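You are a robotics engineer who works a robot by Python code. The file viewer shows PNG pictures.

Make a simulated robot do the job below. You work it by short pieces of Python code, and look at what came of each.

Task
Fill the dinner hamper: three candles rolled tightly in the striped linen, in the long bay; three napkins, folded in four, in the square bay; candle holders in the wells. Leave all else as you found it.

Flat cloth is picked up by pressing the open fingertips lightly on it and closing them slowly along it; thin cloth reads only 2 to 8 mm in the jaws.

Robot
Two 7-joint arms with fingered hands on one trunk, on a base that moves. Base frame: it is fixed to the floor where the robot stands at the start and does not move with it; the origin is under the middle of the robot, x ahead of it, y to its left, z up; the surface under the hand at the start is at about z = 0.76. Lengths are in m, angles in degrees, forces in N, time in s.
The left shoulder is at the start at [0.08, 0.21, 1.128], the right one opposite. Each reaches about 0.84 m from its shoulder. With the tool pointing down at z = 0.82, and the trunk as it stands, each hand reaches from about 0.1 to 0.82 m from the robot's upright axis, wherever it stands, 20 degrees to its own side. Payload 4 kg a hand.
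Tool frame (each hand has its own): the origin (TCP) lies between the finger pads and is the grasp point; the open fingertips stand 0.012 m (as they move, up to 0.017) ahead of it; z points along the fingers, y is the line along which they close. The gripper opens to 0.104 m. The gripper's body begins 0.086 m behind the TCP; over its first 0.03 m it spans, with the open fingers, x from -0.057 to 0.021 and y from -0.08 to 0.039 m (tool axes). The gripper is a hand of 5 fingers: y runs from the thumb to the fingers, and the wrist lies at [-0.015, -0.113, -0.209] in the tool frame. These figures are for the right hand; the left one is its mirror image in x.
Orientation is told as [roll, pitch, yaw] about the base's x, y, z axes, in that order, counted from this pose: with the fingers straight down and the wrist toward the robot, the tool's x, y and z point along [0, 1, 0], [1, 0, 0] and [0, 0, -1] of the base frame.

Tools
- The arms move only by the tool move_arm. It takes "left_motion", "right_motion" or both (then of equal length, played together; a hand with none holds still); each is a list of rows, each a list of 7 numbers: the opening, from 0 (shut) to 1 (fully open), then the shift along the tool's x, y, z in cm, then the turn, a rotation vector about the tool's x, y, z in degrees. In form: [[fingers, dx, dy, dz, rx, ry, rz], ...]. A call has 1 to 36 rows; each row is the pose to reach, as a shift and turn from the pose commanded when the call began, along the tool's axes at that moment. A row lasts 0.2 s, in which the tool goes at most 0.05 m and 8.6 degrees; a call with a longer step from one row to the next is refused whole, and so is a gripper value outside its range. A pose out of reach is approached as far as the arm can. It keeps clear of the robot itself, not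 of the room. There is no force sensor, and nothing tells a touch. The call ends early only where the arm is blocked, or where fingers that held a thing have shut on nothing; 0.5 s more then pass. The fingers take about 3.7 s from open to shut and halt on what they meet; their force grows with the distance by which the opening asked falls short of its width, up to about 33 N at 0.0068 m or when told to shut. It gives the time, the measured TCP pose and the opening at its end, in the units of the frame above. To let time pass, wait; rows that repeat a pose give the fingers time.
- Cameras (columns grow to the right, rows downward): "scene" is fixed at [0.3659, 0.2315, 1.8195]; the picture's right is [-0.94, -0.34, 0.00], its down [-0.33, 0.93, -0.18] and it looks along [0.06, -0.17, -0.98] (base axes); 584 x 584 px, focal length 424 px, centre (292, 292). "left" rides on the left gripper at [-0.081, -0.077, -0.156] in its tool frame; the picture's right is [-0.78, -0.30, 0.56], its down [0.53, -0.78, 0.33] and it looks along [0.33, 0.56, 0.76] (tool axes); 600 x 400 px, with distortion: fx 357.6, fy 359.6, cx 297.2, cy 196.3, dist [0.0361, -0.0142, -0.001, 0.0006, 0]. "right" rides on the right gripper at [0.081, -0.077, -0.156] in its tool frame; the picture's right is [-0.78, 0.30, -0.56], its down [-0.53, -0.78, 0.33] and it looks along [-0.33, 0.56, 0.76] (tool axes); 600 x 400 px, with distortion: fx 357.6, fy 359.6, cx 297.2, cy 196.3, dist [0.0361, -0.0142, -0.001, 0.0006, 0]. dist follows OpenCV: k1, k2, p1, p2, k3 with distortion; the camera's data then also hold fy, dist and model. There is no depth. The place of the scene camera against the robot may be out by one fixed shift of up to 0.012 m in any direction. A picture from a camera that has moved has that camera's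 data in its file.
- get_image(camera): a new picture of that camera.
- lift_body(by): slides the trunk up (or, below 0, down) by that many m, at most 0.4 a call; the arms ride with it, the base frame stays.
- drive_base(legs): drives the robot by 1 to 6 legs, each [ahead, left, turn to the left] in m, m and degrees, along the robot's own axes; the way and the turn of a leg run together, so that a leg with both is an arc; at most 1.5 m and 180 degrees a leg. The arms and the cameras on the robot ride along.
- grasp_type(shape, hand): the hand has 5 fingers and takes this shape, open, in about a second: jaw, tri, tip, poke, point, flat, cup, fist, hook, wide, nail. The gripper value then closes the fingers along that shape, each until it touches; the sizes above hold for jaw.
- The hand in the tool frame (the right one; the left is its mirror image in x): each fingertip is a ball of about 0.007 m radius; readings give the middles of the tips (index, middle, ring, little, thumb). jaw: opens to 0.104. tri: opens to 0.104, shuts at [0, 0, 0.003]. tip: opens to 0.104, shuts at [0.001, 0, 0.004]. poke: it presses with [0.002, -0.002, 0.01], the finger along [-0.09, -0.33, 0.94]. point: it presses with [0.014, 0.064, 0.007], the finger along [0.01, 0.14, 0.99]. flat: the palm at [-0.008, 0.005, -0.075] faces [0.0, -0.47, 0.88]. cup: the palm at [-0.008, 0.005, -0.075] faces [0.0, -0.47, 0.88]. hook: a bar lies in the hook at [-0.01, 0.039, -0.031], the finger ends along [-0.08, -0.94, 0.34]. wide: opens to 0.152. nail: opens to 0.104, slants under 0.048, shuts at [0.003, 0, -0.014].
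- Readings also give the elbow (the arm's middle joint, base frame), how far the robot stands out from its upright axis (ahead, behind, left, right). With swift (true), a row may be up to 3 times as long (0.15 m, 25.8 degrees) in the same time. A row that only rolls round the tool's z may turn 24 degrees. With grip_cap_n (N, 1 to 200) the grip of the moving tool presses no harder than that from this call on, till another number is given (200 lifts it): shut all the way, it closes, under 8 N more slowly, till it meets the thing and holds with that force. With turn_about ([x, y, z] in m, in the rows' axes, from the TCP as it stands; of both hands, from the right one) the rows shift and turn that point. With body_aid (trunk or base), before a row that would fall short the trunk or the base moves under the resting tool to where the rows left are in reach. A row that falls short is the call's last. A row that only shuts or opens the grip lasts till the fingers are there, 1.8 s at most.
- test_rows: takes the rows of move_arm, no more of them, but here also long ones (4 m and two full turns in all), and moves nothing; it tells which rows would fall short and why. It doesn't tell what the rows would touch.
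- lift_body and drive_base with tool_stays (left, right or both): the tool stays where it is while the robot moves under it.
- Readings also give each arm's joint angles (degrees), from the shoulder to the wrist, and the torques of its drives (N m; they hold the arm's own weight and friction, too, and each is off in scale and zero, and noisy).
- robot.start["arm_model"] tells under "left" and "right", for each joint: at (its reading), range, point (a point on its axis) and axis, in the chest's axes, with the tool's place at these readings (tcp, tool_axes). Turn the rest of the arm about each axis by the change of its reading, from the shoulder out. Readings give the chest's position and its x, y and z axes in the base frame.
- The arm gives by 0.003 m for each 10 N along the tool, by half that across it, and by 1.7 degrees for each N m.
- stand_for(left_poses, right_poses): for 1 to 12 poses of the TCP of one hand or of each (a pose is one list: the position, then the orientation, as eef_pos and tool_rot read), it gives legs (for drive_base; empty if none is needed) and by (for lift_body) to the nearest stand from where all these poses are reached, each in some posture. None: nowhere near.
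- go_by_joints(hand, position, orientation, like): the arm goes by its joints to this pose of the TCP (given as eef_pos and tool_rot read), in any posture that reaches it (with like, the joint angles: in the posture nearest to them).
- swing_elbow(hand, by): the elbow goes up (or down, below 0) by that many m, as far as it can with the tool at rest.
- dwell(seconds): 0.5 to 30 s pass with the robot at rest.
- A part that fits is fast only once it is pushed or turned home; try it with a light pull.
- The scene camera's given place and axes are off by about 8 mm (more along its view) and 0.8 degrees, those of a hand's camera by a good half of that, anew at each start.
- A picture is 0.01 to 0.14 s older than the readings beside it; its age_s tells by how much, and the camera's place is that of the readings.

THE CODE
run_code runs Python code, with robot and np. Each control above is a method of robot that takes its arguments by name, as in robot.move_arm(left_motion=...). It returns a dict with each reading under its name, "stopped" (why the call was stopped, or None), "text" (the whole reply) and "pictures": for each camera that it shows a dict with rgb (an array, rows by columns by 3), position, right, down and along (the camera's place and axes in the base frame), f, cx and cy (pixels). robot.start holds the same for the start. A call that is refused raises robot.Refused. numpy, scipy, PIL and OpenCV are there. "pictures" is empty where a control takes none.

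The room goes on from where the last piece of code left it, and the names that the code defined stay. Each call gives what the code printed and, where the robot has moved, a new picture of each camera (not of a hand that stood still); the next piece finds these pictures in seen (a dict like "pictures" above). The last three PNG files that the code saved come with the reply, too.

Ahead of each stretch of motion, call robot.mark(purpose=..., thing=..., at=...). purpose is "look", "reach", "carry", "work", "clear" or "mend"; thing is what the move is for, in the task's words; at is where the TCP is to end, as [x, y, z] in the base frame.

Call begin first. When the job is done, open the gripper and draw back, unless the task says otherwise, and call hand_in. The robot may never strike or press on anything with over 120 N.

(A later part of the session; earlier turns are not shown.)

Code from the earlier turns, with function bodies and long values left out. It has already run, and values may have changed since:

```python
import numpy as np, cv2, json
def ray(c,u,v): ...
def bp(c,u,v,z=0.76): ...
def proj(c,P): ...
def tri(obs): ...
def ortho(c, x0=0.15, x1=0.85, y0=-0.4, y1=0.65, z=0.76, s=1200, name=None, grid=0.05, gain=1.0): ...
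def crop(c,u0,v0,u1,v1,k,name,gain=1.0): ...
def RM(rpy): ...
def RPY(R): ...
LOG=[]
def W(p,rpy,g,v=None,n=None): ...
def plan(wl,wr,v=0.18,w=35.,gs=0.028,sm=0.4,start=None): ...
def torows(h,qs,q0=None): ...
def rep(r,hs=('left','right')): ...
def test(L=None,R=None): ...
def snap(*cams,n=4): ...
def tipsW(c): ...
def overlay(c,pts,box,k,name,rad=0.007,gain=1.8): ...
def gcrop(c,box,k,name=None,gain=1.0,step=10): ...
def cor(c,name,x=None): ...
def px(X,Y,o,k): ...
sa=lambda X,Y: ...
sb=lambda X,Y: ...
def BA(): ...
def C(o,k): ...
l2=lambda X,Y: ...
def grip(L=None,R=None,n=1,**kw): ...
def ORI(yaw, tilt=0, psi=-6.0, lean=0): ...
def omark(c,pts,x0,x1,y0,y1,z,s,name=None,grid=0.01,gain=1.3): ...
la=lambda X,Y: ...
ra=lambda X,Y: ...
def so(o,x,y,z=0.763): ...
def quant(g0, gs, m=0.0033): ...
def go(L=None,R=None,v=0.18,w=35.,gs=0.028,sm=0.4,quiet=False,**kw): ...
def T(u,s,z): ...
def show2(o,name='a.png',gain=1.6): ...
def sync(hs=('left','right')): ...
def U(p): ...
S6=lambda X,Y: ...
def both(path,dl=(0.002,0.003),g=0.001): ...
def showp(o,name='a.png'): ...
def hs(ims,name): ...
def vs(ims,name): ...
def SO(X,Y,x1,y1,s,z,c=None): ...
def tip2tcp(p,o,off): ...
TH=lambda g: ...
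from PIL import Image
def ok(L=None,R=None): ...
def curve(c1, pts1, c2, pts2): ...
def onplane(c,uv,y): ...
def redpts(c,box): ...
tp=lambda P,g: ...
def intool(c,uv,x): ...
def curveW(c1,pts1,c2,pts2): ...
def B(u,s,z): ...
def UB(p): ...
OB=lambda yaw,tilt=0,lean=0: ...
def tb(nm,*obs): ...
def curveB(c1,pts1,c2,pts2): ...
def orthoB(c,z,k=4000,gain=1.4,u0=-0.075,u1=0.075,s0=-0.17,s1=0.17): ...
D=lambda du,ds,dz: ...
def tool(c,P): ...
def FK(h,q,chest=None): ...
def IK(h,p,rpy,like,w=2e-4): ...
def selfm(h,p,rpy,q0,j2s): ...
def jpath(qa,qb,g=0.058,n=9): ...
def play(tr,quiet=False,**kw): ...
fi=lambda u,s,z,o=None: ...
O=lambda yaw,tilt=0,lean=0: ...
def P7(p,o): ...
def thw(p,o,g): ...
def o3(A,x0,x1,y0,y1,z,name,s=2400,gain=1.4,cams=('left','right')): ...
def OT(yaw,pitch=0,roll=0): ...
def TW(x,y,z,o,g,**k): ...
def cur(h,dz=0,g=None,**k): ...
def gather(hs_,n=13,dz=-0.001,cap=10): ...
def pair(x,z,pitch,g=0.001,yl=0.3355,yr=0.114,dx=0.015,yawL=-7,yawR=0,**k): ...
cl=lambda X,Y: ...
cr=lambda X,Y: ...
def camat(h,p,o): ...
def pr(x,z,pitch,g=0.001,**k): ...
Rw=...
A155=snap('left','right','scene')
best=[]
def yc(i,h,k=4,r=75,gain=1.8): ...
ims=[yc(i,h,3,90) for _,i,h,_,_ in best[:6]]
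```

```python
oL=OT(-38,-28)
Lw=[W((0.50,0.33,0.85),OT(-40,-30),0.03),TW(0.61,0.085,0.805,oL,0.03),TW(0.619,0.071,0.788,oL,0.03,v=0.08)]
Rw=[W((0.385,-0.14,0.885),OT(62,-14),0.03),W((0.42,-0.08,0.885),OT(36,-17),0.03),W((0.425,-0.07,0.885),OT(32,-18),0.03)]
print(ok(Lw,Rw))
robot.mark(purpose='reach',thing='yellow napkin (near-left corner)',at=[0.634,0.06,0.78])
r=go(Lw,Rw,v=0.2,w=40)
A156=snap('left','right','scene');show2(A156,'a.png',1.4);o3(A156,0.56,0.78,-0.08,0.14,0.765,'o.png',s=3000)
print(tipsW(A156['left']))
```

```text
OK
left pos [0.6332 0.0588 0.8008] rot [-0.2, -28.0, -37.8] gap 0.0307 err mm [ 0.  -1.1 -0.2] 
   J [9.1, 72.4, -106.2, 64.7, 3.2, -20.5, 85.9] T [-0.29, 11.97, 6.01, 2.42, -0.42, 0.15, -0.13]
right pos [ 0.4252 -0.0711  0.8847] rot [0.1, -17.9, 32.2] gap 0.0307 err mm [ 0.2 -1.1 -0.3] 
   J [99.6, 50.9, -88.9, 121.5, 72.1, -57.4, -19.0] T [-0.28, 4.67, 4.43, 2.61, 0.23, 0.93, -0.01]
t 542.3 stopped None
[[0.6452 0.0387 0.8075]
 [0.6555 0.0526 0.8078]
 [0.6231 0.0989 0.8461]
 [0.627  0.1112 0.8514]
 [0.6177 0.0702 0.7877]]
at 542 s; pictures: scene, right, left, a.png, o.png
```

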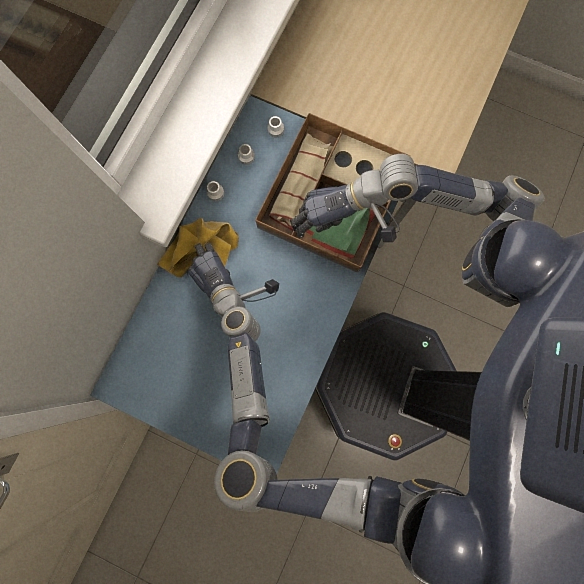

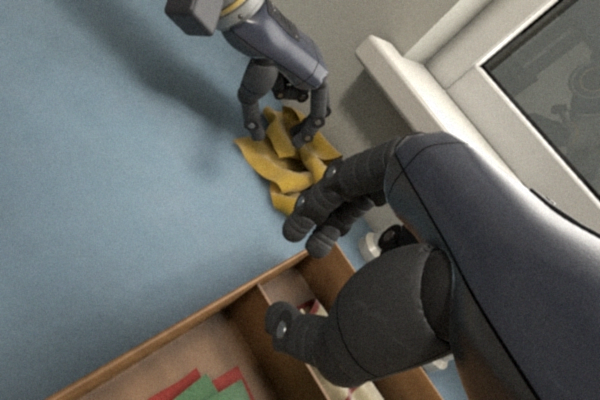

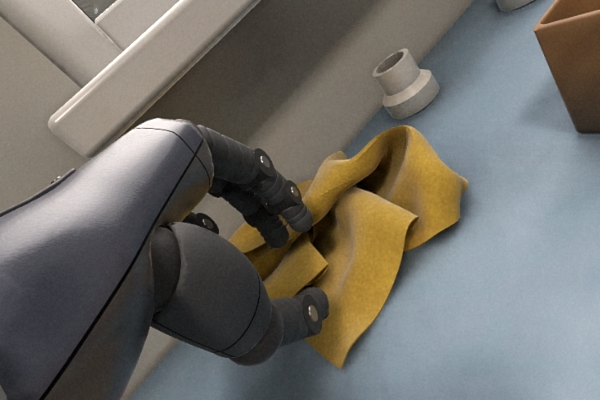

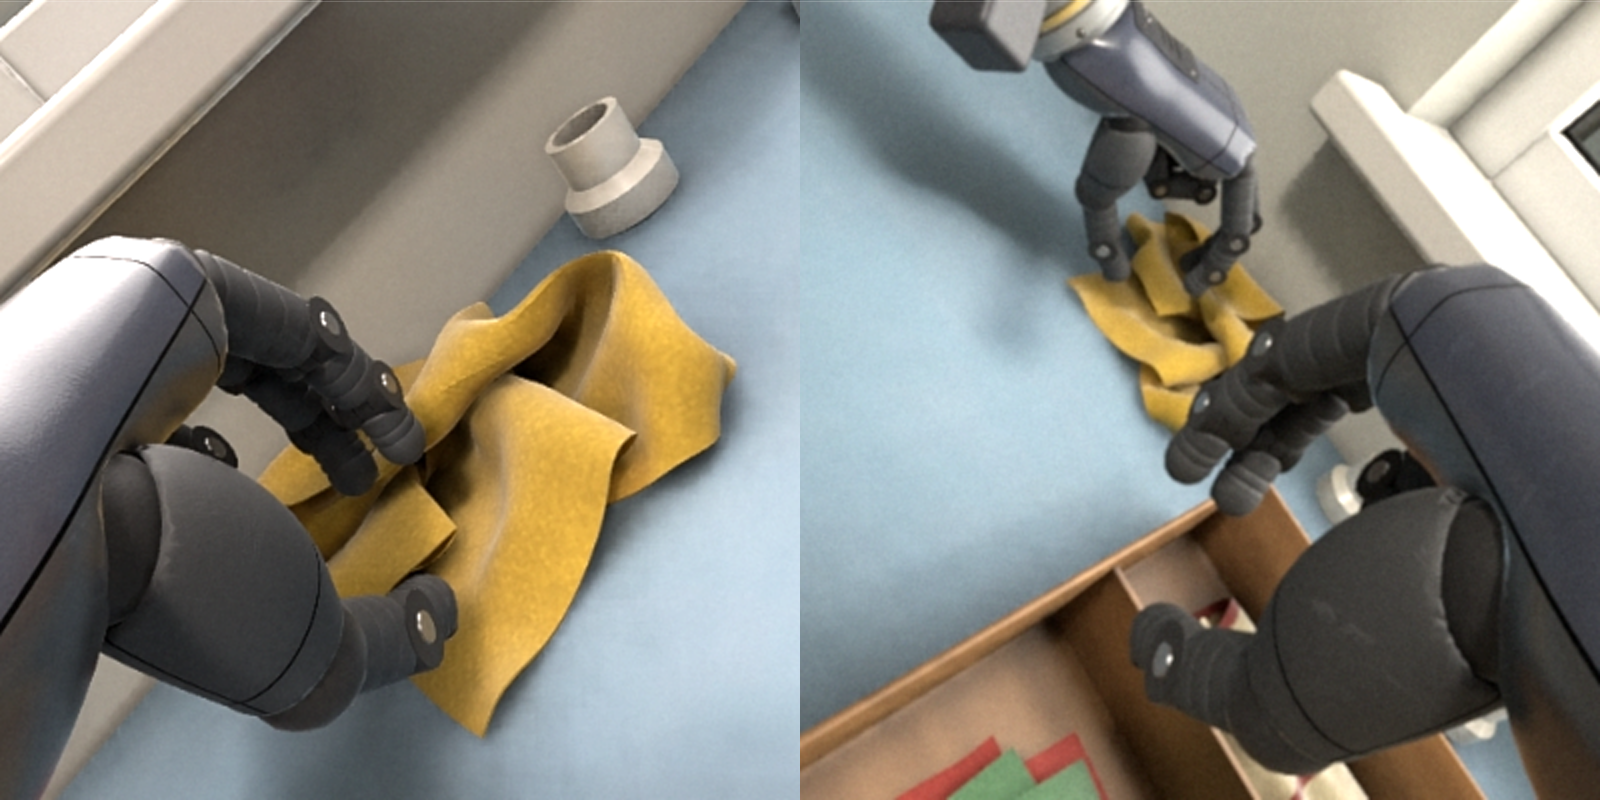

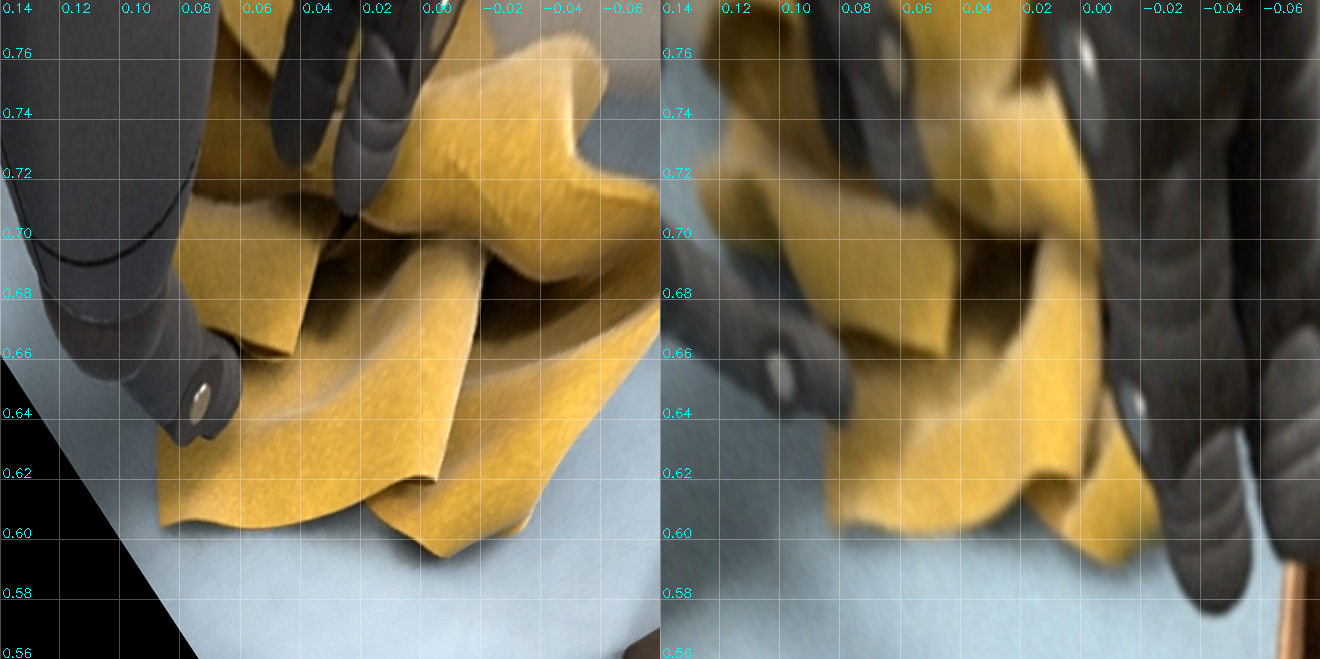

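```python
r=go([TW(0.6195,0.0705,0.7676,oL,0.03,v=0.05)],None,sm=0.2)
robot.mark(purpose='work',thing='yellow napkin (spread it flat)',at=[0.50,0.29,0.78])
r=go([TW(0.565,0.16,0.7680,OT(-36,-24),0.036),TW(0.485,0.295,0.7684,OT(-30,-18),0.044)],None,v=0.1)
A157=snap('left','right','scene');show2(A157,'a.png',1.4);ortho(A157['scene'],0.40,0.82,-0.08,0.40,0.764,2200,'s.png',grid=0.02,gain=1.7)
```

```text
left pos [0.6334 0.0583 0.7822] rot [-0.2, -28.0, -37.9] gap 0.0304 err mm [-0.3 -1.1  1.6] 
   J [8.5, 68.7, -104.3, 61.9, -0.4, -19.2, 85.7] T [-0.89, 11.33, 4.28, 3.15, -0.09, 0.09, -0.14]
t 543.6 stopped None
left pos [0.5086 0.2802 0.7825] rot [-0.2, -17.9, -30.0] gap 0.045 err mm [ 0.5 -1.5  2.3] 
   J [51.6, 79.4, -122.4, 104.3, 2.8, -27.1, 83.3] T [-0.44, 7.98, 3.23, 3.14, -0.09, -0.05, -0.18]
t 547.1 stopped None
at 547 s; pictures: scene, left, a.png, s.png
```

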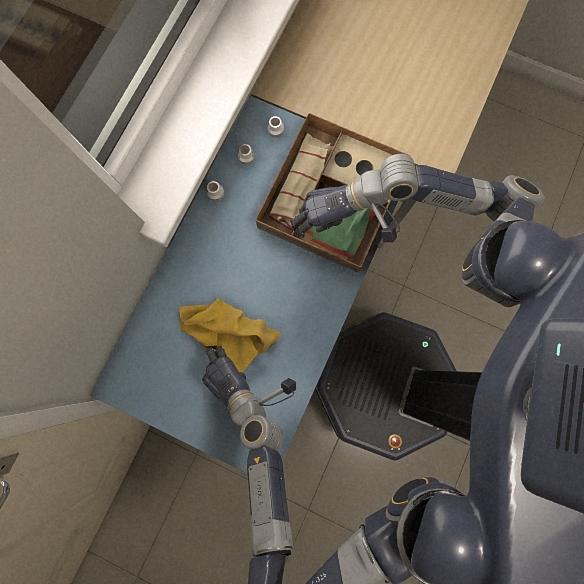

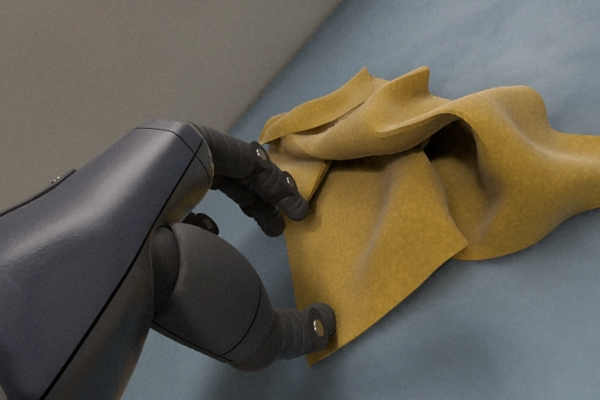

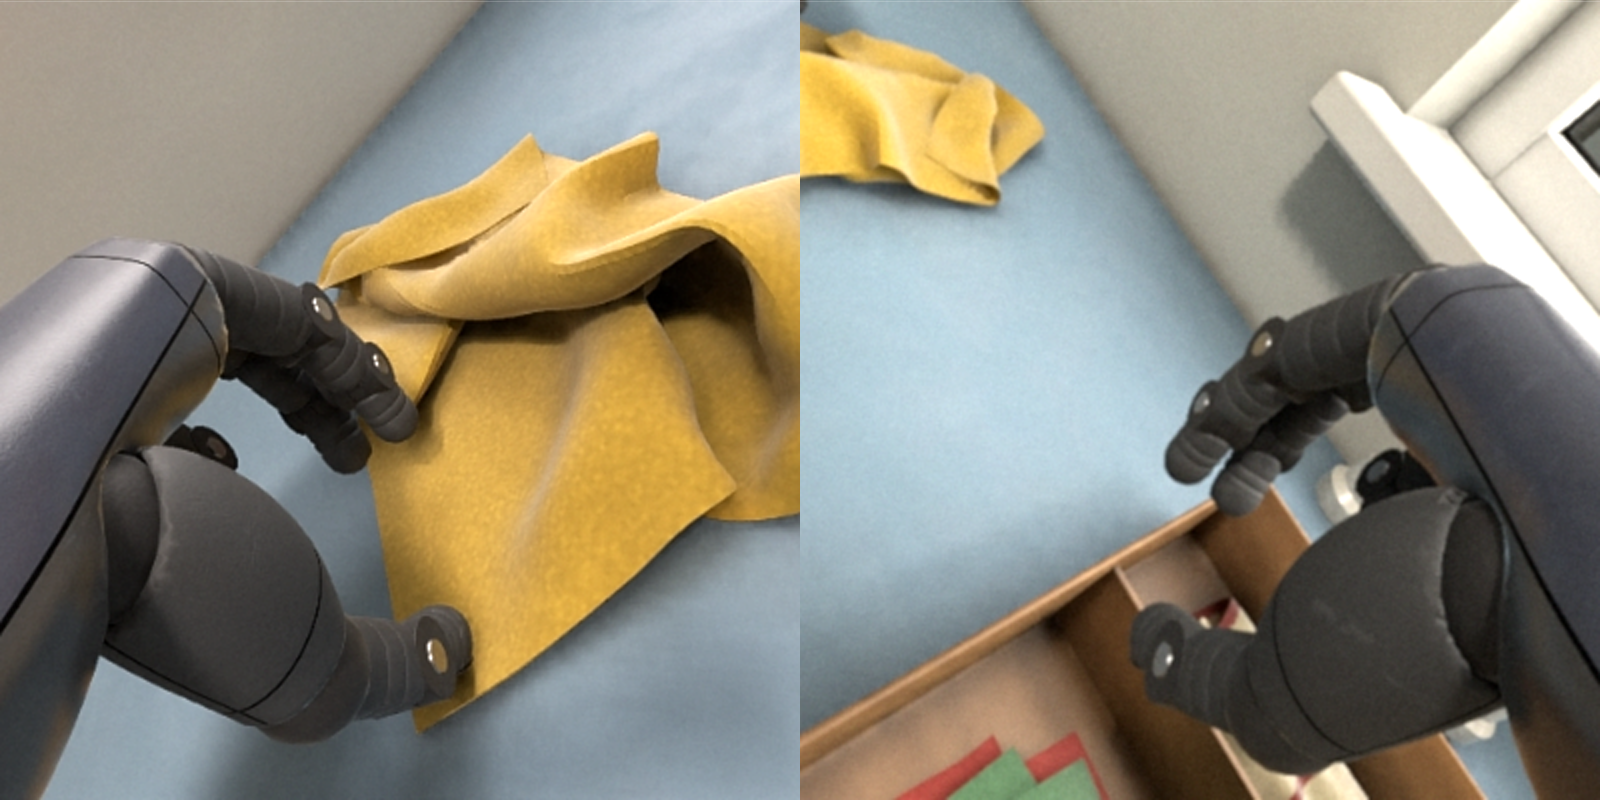

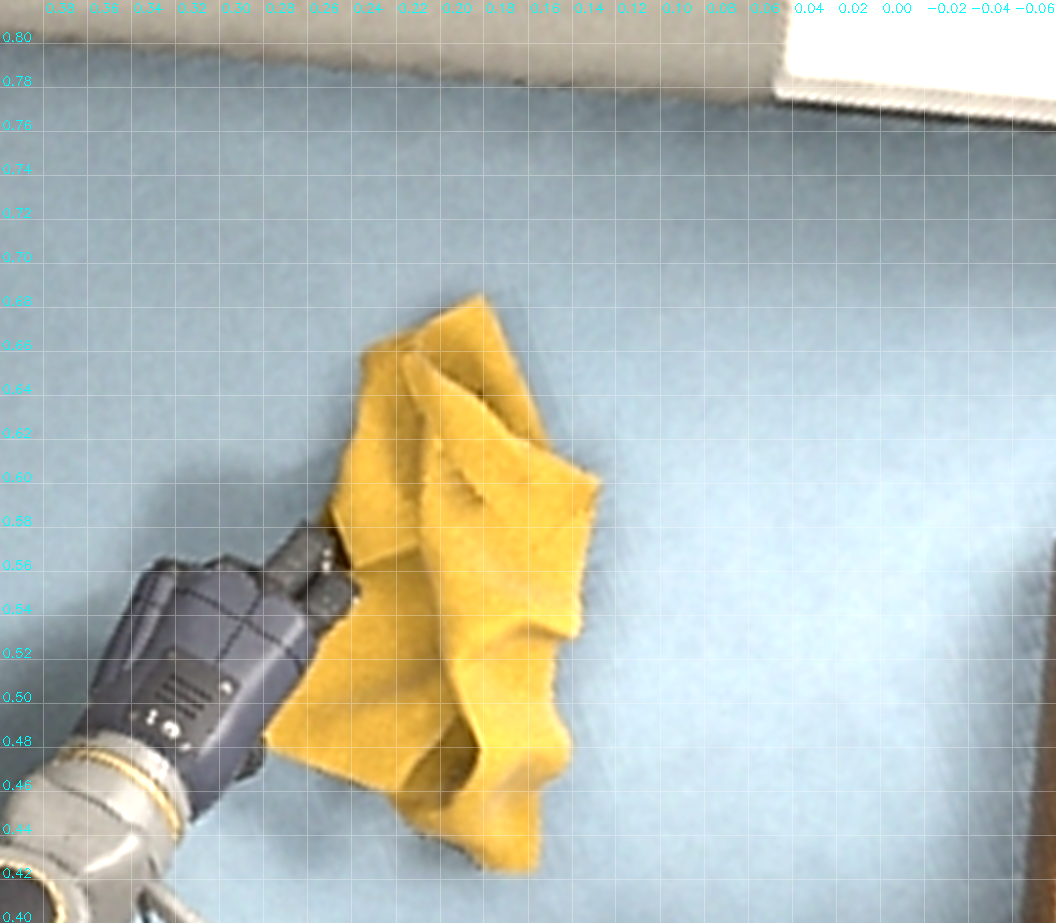

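```python
oR=OT(30,-20)
Rw=[W((0.43,0.06,0.865),OT(31,-19),0.036),TW(0.424,0.170,0.81,oR,0.04),TW(0.427,0.179,0.794,oR,0.04,v=0.08)]
print(ok(None,Rw))
robot.mark(purpose='reach',thing='yellow napkin (near-right corner)',at=[0.447,0.19,0.78])
r=go(None,Rw,v=0.2)
A158=snap('left','right','scene');show2(A158,'a.png',1.4);o3(A158,0.38,0.70,0.10,0.34,0.765,'o.png',s=2800)
print(tipsW(A158['right']))
```

```text
OK
right pos [0.448  0.1901 0.8056] rot [0.0, -19.8, 30.0] gap 0.0403 err mm [-0.1 -1.1 -0.5] 
   J [49.8, 15.7, -90.0, 112.5, 0.4, -56.9, 18.5] T [-0.33, 2.45, 1.83, 5.0, -0.22, 1.0, -0.07]
t 550.2 stopped None
[[0.4666 0.2113 0.8109]
 [0.4745 0.197  0.8113]
 [0.4397 0.1555 0.8546]
 [0.441  0.1444 0.8614]
 [0.426  0.1775 0.7939]]
at 550 s; pictures: scene, right, a.png, o.png
```

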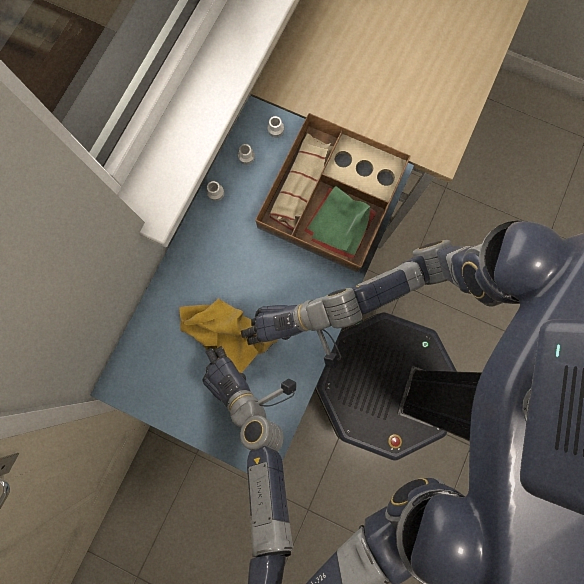

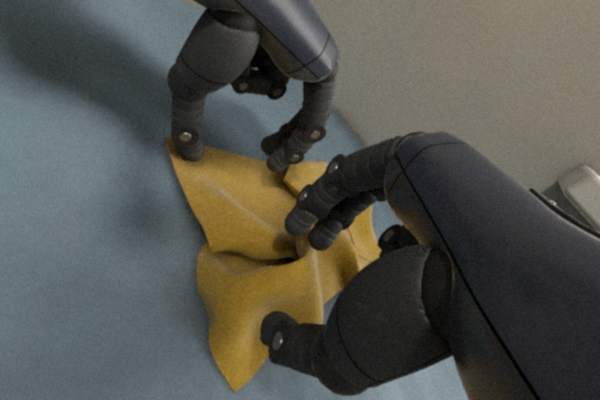

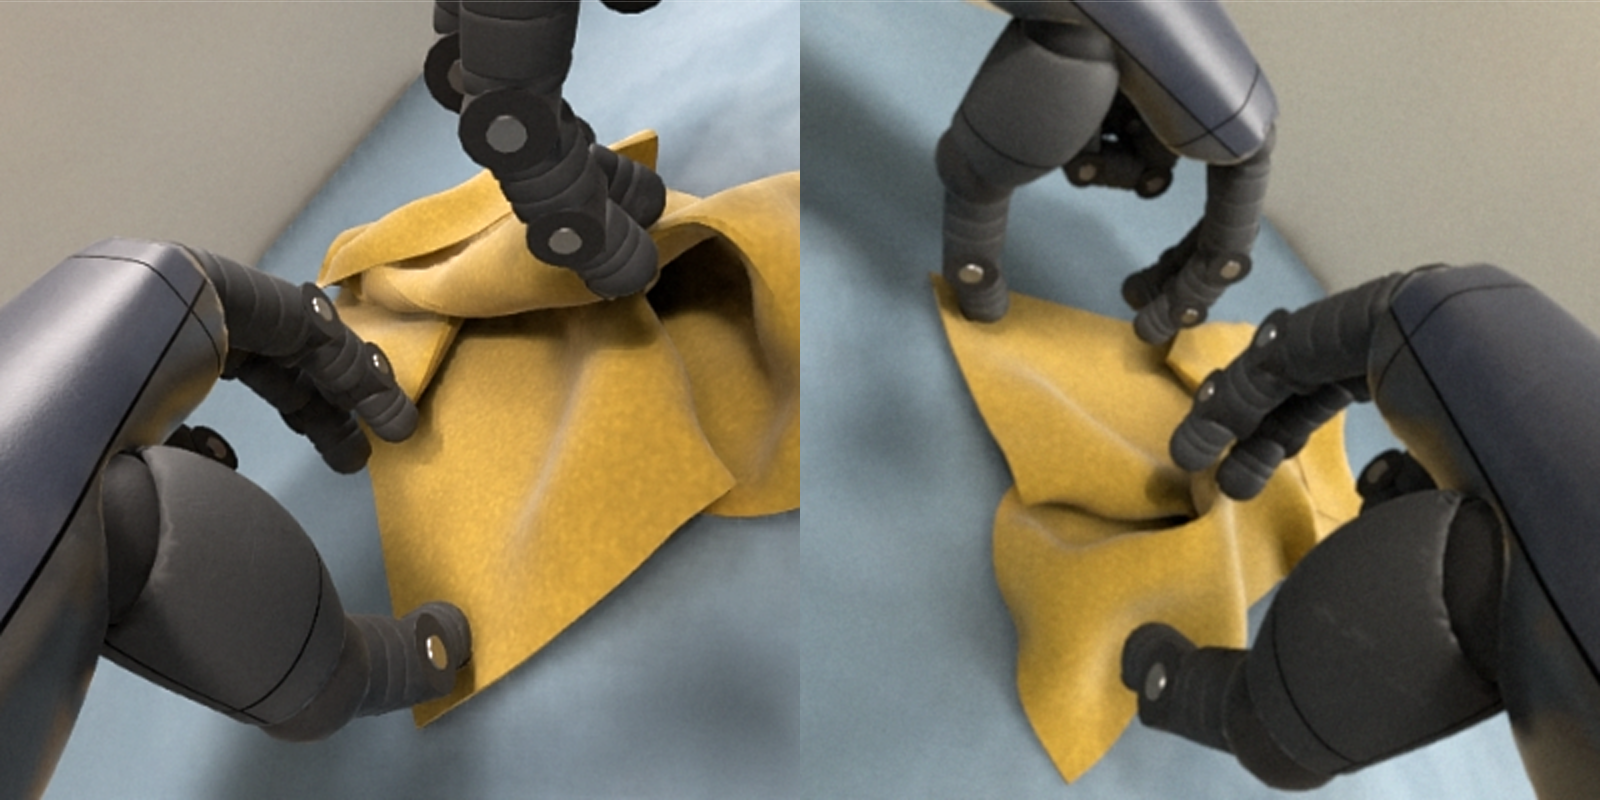

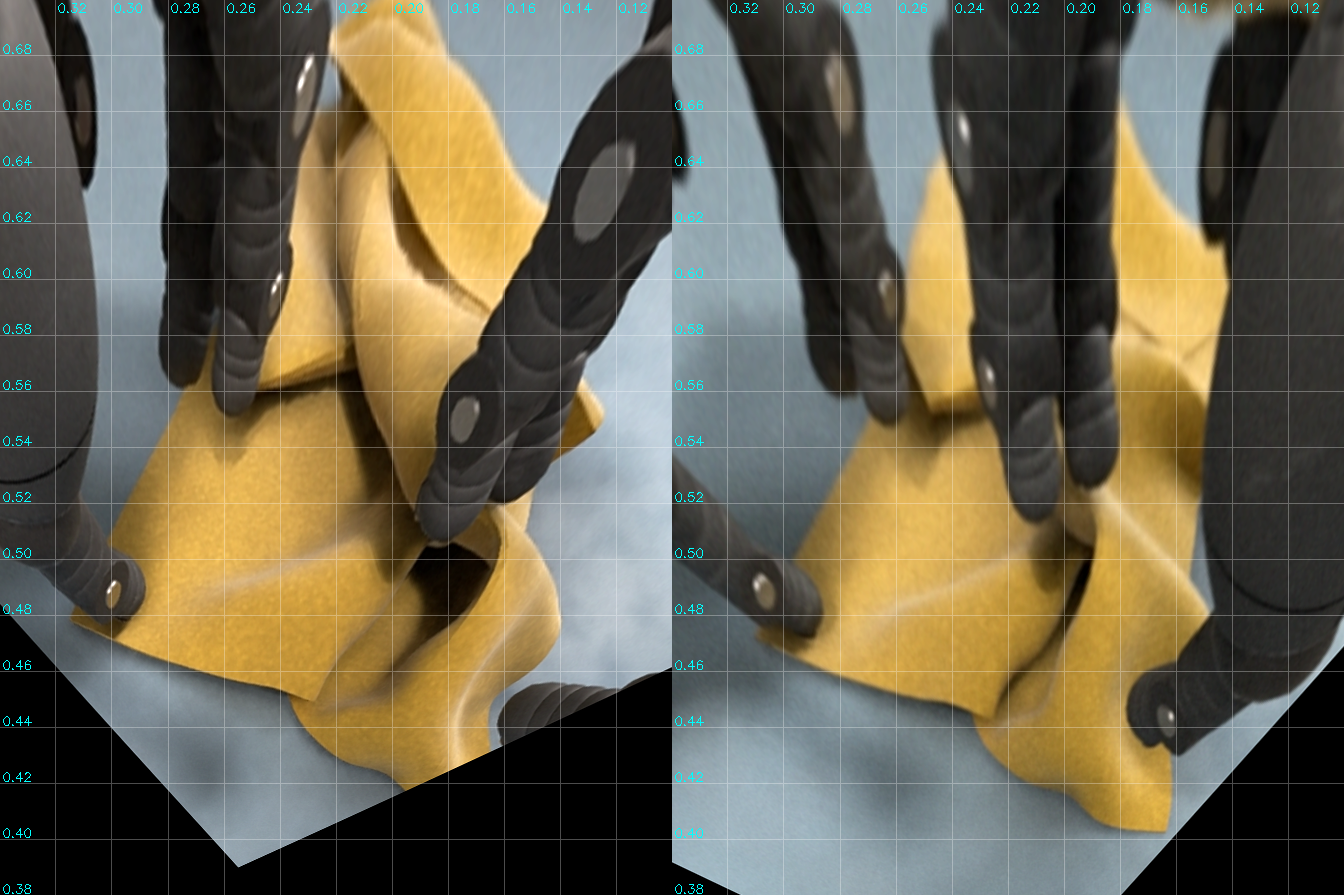

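```python
r=go(None,[TW(0.4225,0.178,0.7682,OT(27,-19),0.026,v=0.05)],sm=0.2)
robot.mark(purpose='work',thing='yellow napkin (spread it flat)',at=[0.435,0.125,0.779])
Lw=[TW(0.462,0.325,0.7686,OT(-26,-15),0.046),TW(0.418,0.345,0.7690,OT(-16,-13),0.05)]
Rw=[TW(0.413,0.145,0.7686,OT(20,-15),0.036),TW(0.405,0.123,0.7690,OT(13,-13),0.05)]
print(ok(Lw,Rw))
r=go(Lw,Rw,v=0.07)
A159=snap('left','right','scene');show2(A159,'a.png',1.4);ortho(A159['scene'],0.34,0.76,0.02,0.44,0.764,2400,'s.png',grid=0.02,gain=1.7)
```

```text
right pos [0.4387 0.1852 0.7767] rot [0.1, -19.0, 27.1] gap 0.0252 err mm [ 0.2 -0.9 -0.8] 
   J [64.1, 14.0, -106.1, 110.7, -5.9, -53.4, 23.3] T [-0.87, 0.95, 1.83, 5.2, -0.35, 1.03, 0.0]
t 551.7 stopped None
OK
left pos [0.4476 0.3362 0.7803] rot [0.1, -13.0, -16.2] gap 0.0507 err mm [ 0.3 -0.4  1.2] 
   J [62.5, 78.6, -127.0, 117.7, 2.2, -43.8, 86.2] T [-0.33, 7.24, 3.29, 3.99, -0.2, -0.01, -0.09]
right pos [0.4343 0.1287 0.7808] rot [-0.1, -12.9, 12.7] gap 0.052 err mm [-0.4 -1.2  1.7] 
   J [69.7, 12.7, -108.2, 115.2, -12.4, -67.1, 31.4] T [-0.27, 1.0, 1.49, 3.53, -0.48, 0.21, -0.13]
t 553.8 stopped None
at 554 s; pictures: scene, right, left, a.png, s.png
```

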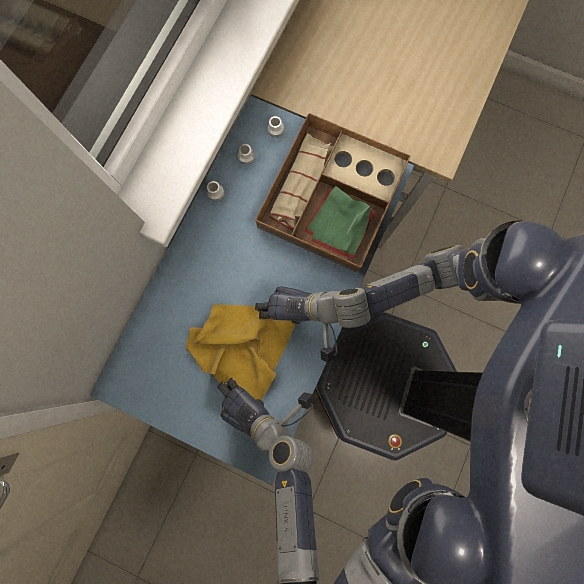

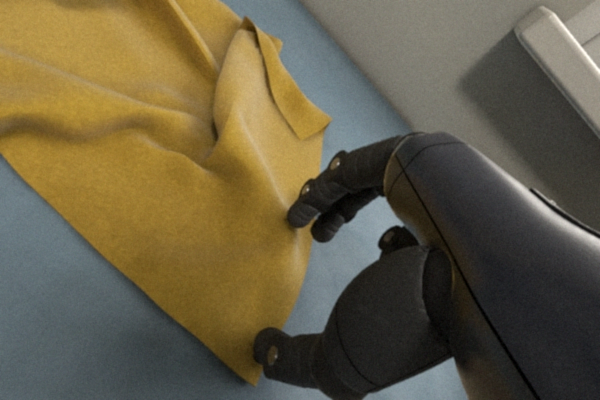

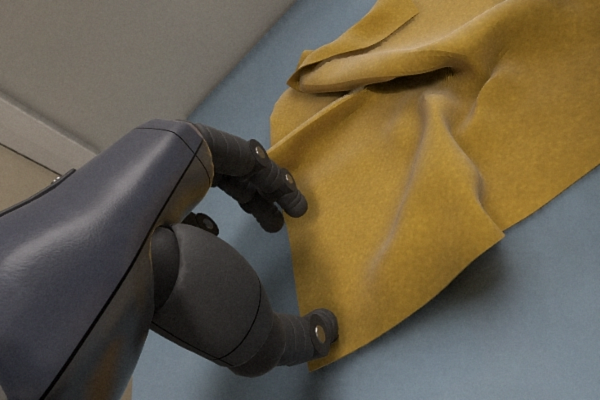

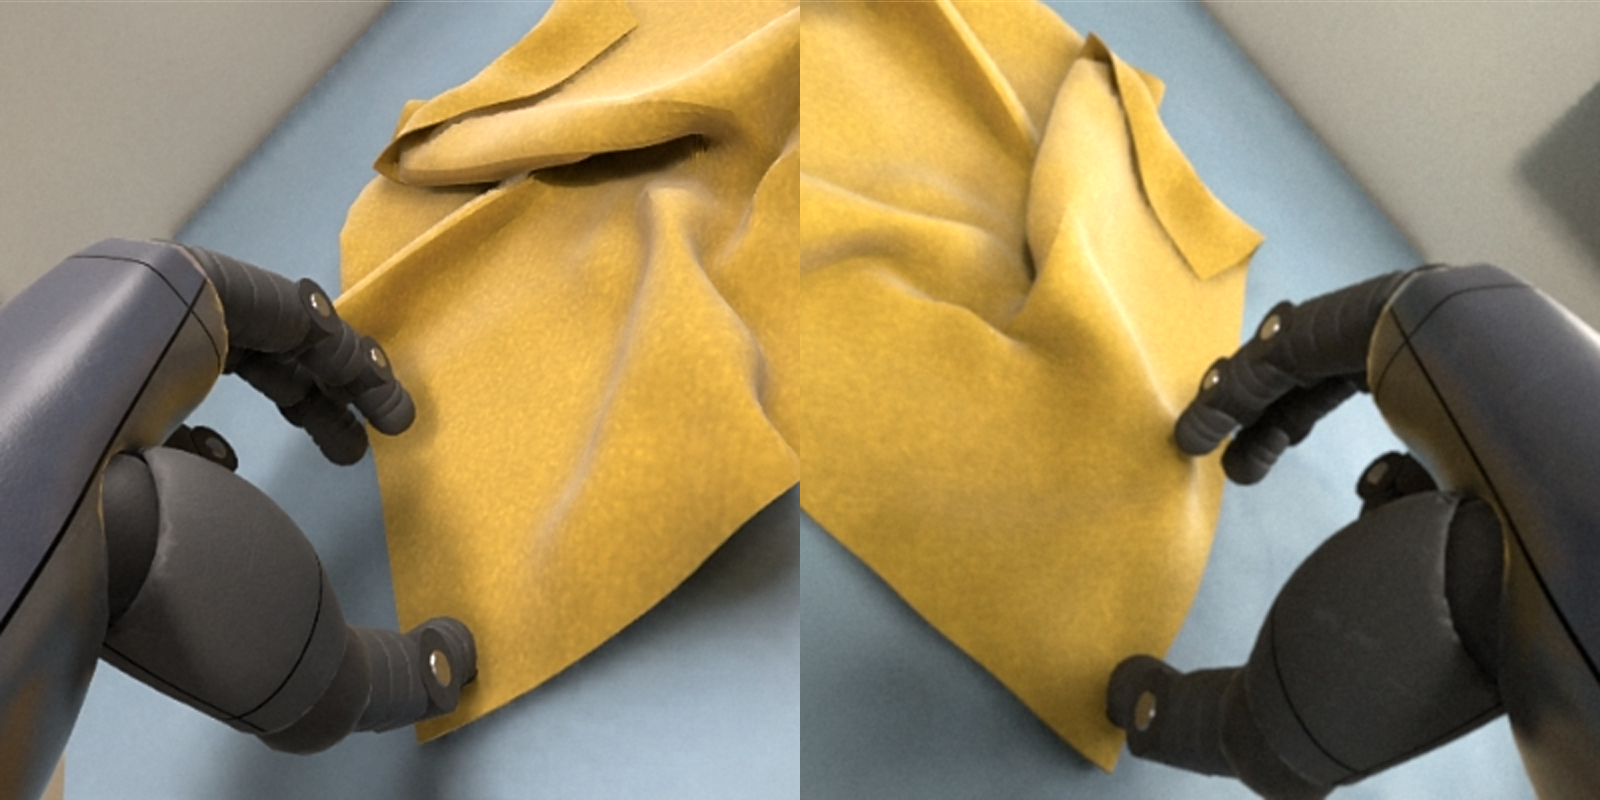

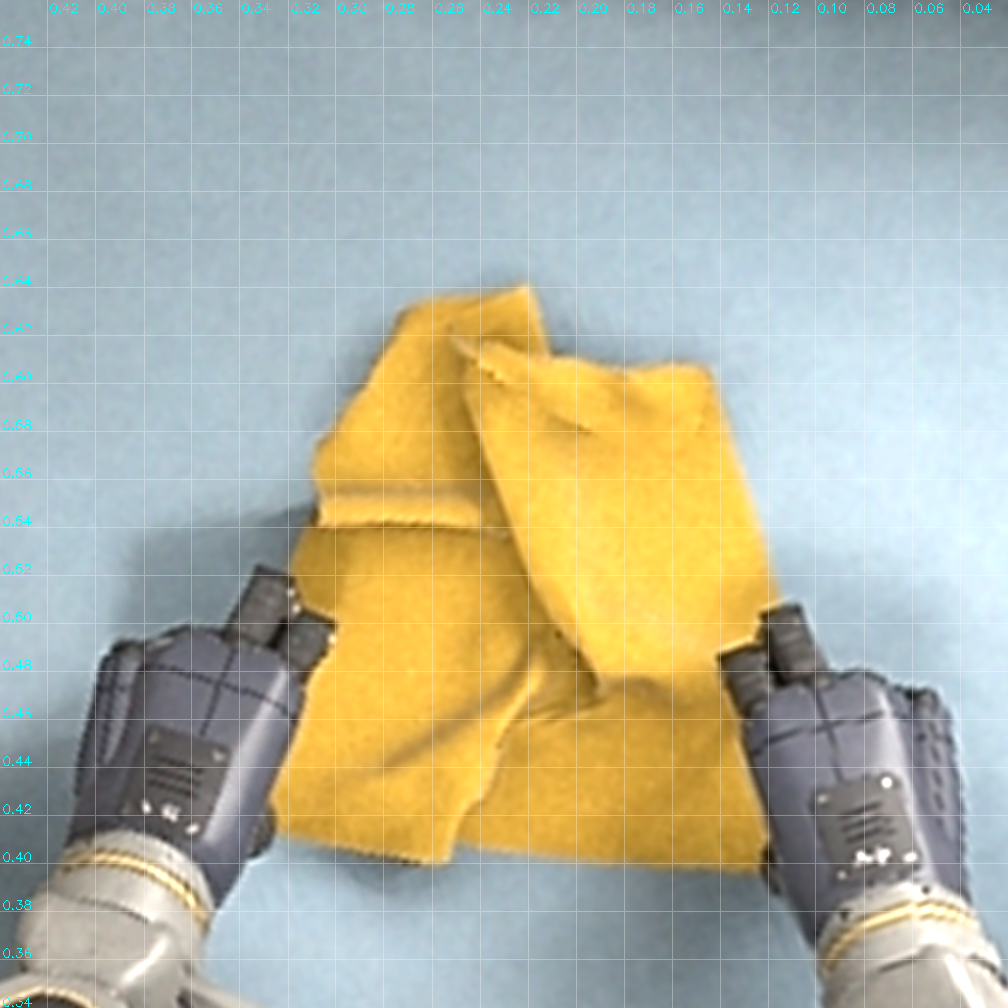

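```python
o3(A159,0.38,0.68,0.08,0.38,0.765,'o.png',s=2600,gain=1.5)
print(tipsW(A159['left'])[4],tipsW(A159['right'])[4],bp(A159['left'],310,372,0.764),bp(A159['right'],256,385,0.764))
Image.fromarray(np.hstack([gcrop(A159['left'],(250,0,470,190),4,None,1.8,20),gcrop(A159['right'],(150,0,350,190),4,None,1.8,20)])).save('c.png')
```

```text
[0.4164 0.3456 0.7693] [0.4006 0.121  0.7698] [0.4079 0.3648 0.764 ] [0.3795 0.1146 0.764 ]
at 554 s; pictures: o.png, c.png
```

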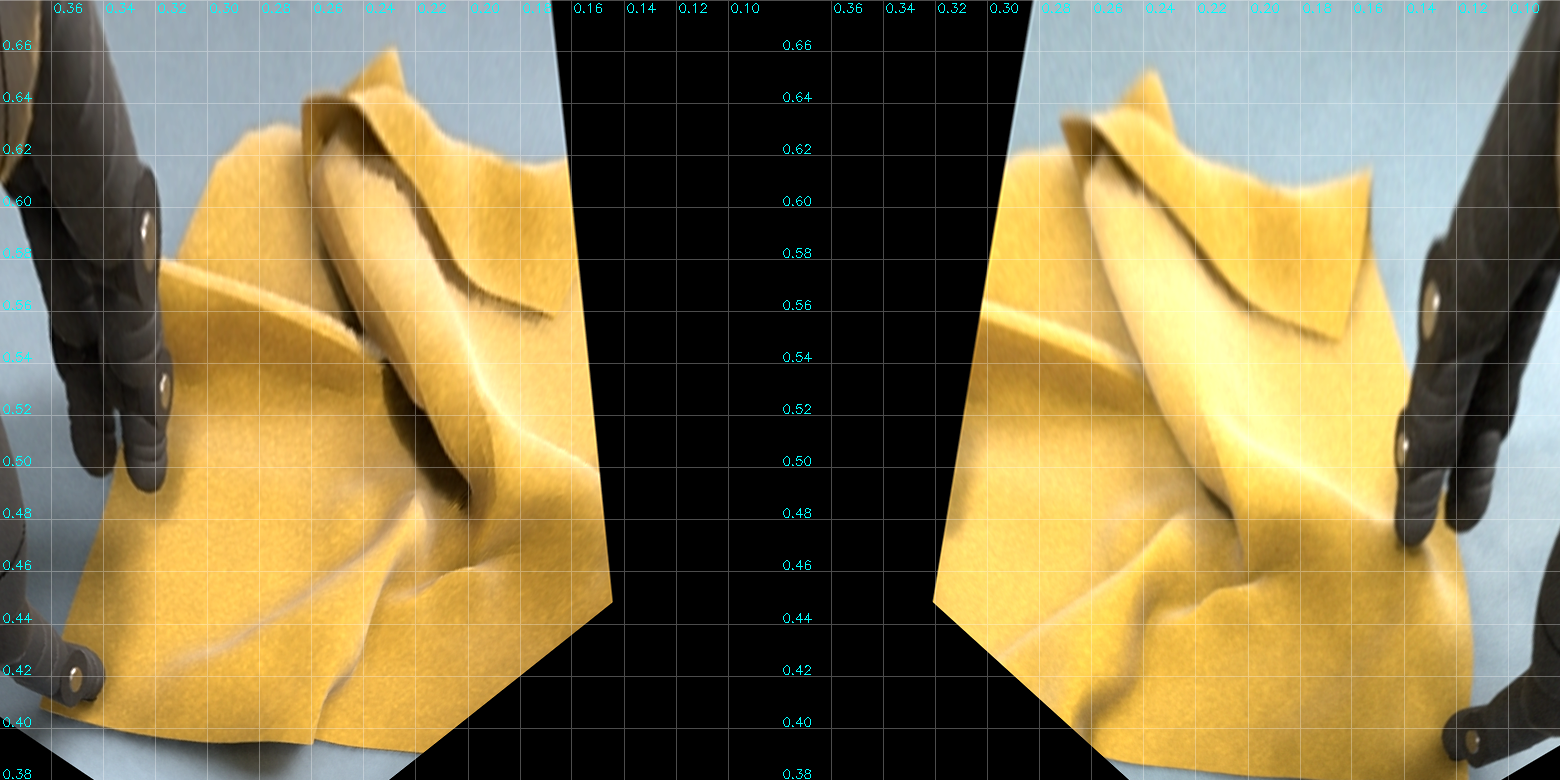

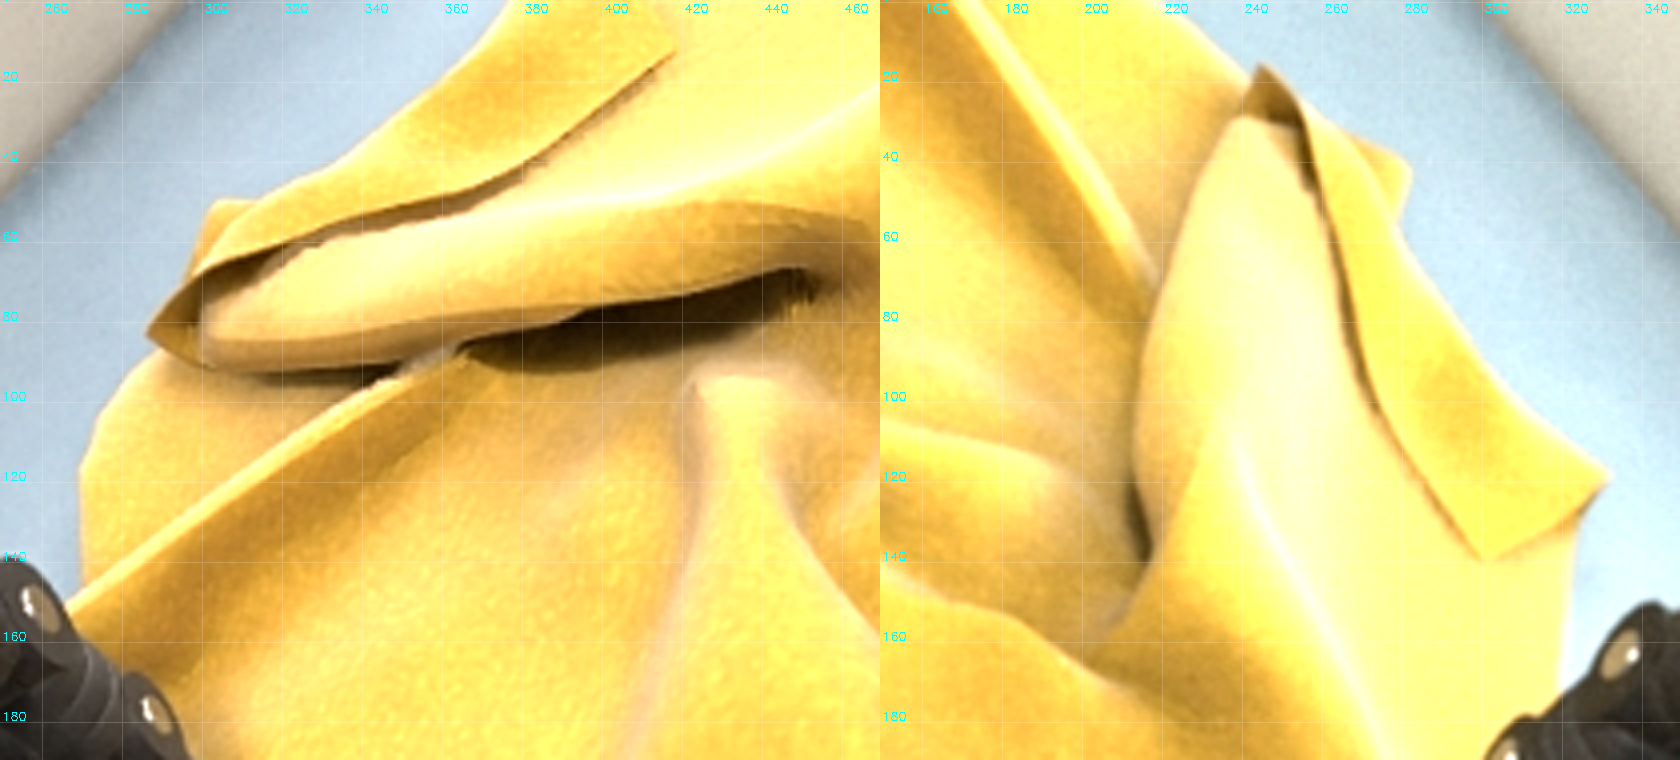

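```python
oL,oR=OT(-26,-0.5),OT(22,-14)
Lw=[TW(0.419,0.355,0.7690,OT(-16,-13),0.05,v=0.03),TW(0.425,0.354,0.80,OT(-17,-11),0.05,v=0.1),W((0.52,0.308,0.818),oL,0.044)]
Rw=[TW(0.404,0.117,0.7690,OT(13,-13),0.05,v=0.03),TW(0.415,0.12,0.795,OT(14,-13),0.046,v=0.1),TW(0.515,0.146,0.795,oR,0.03)]
print(ok(Lw,Rw))
r=go(Lw[:1],Rw[:1],sm=0.2)
robot.mark(purpose='reach',thing='yellow napkin (side edges)',at=[0.53,0.30,0.771])
r=go(Lw[1:],Rw[1:],v=0.12)
A160=snap('left','right','scene');show2(A160,'a.png',1.4);o3(A160,0.38,0.68,0.08,0.38,0.765,'o.png',s=2600,gain=1.5)
print(tipsW(A160['left'])[[0,1,4]],tipsW(A160['right'])[[0,1,4]])
```

```text
OK
left pos [0.4482 0.3467 0.7807] rot [0.1, -12.8, -16.2] gap 0.0502 err mm [-0.1  0.1  1.6] 
   J [64.2, 79.9, -127.2, 117.6, 2.7, -41.5, 85.9] T [-0.37, 7.45, 3.46, 3.7, -0.31, -0.1, -0.17]
right pos [0.4328 0.1225 0.7801] rot [-0.1, -12.9, 12.7] gap 0.0497 err mm [-0.9 -1.4  1. ] 
   J [71.9, 14.5, -110.4, 115.9, -11.4, -67.0, 32.1] T [-0.46, 1.64, 1.32, 4.13, -0.5, 0.42, -0.11]
t 554.9 stopped None
left pos [0.5204 0.3079 0.8187] rot [0.1, -0.8, -26.0] gap 0.0442 err mm [ 0.4 -0.1  0.7] 
   J [47.8, 86.4, -108.0, 100.3, 57.0, -41.6, 42.8] T [-0.76, 8.33, 5.83, 2.4, -0.2, 0.72, -0.1]
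right pos [0.5347 0.1525 0.8028] rot [-0.2, -13.9, 21.8] gap 0.0312 err mm [ 0.6 -1.2 -0.4] 
   J [29.5, 31.9, -68.2, 98.6, 9.7, -62.1, 26.4] T [-0.47, 6.02, 2.97, 4.41, -0.46, 0.92, -0.01]
t 557.8 stopped None
[[0.5418 0.287  0.8141]
 [0.5518 0.3026 0.8151]
 [0.4933 0.3209 0.8154]] [[0.5525 0.1692 0.8044]
 [0.5592 0.1522 0.8046]
 [0.5142 0.1442 0.7951]]
at 558 s; pictures: scene, right, left, a.png, o.png
```

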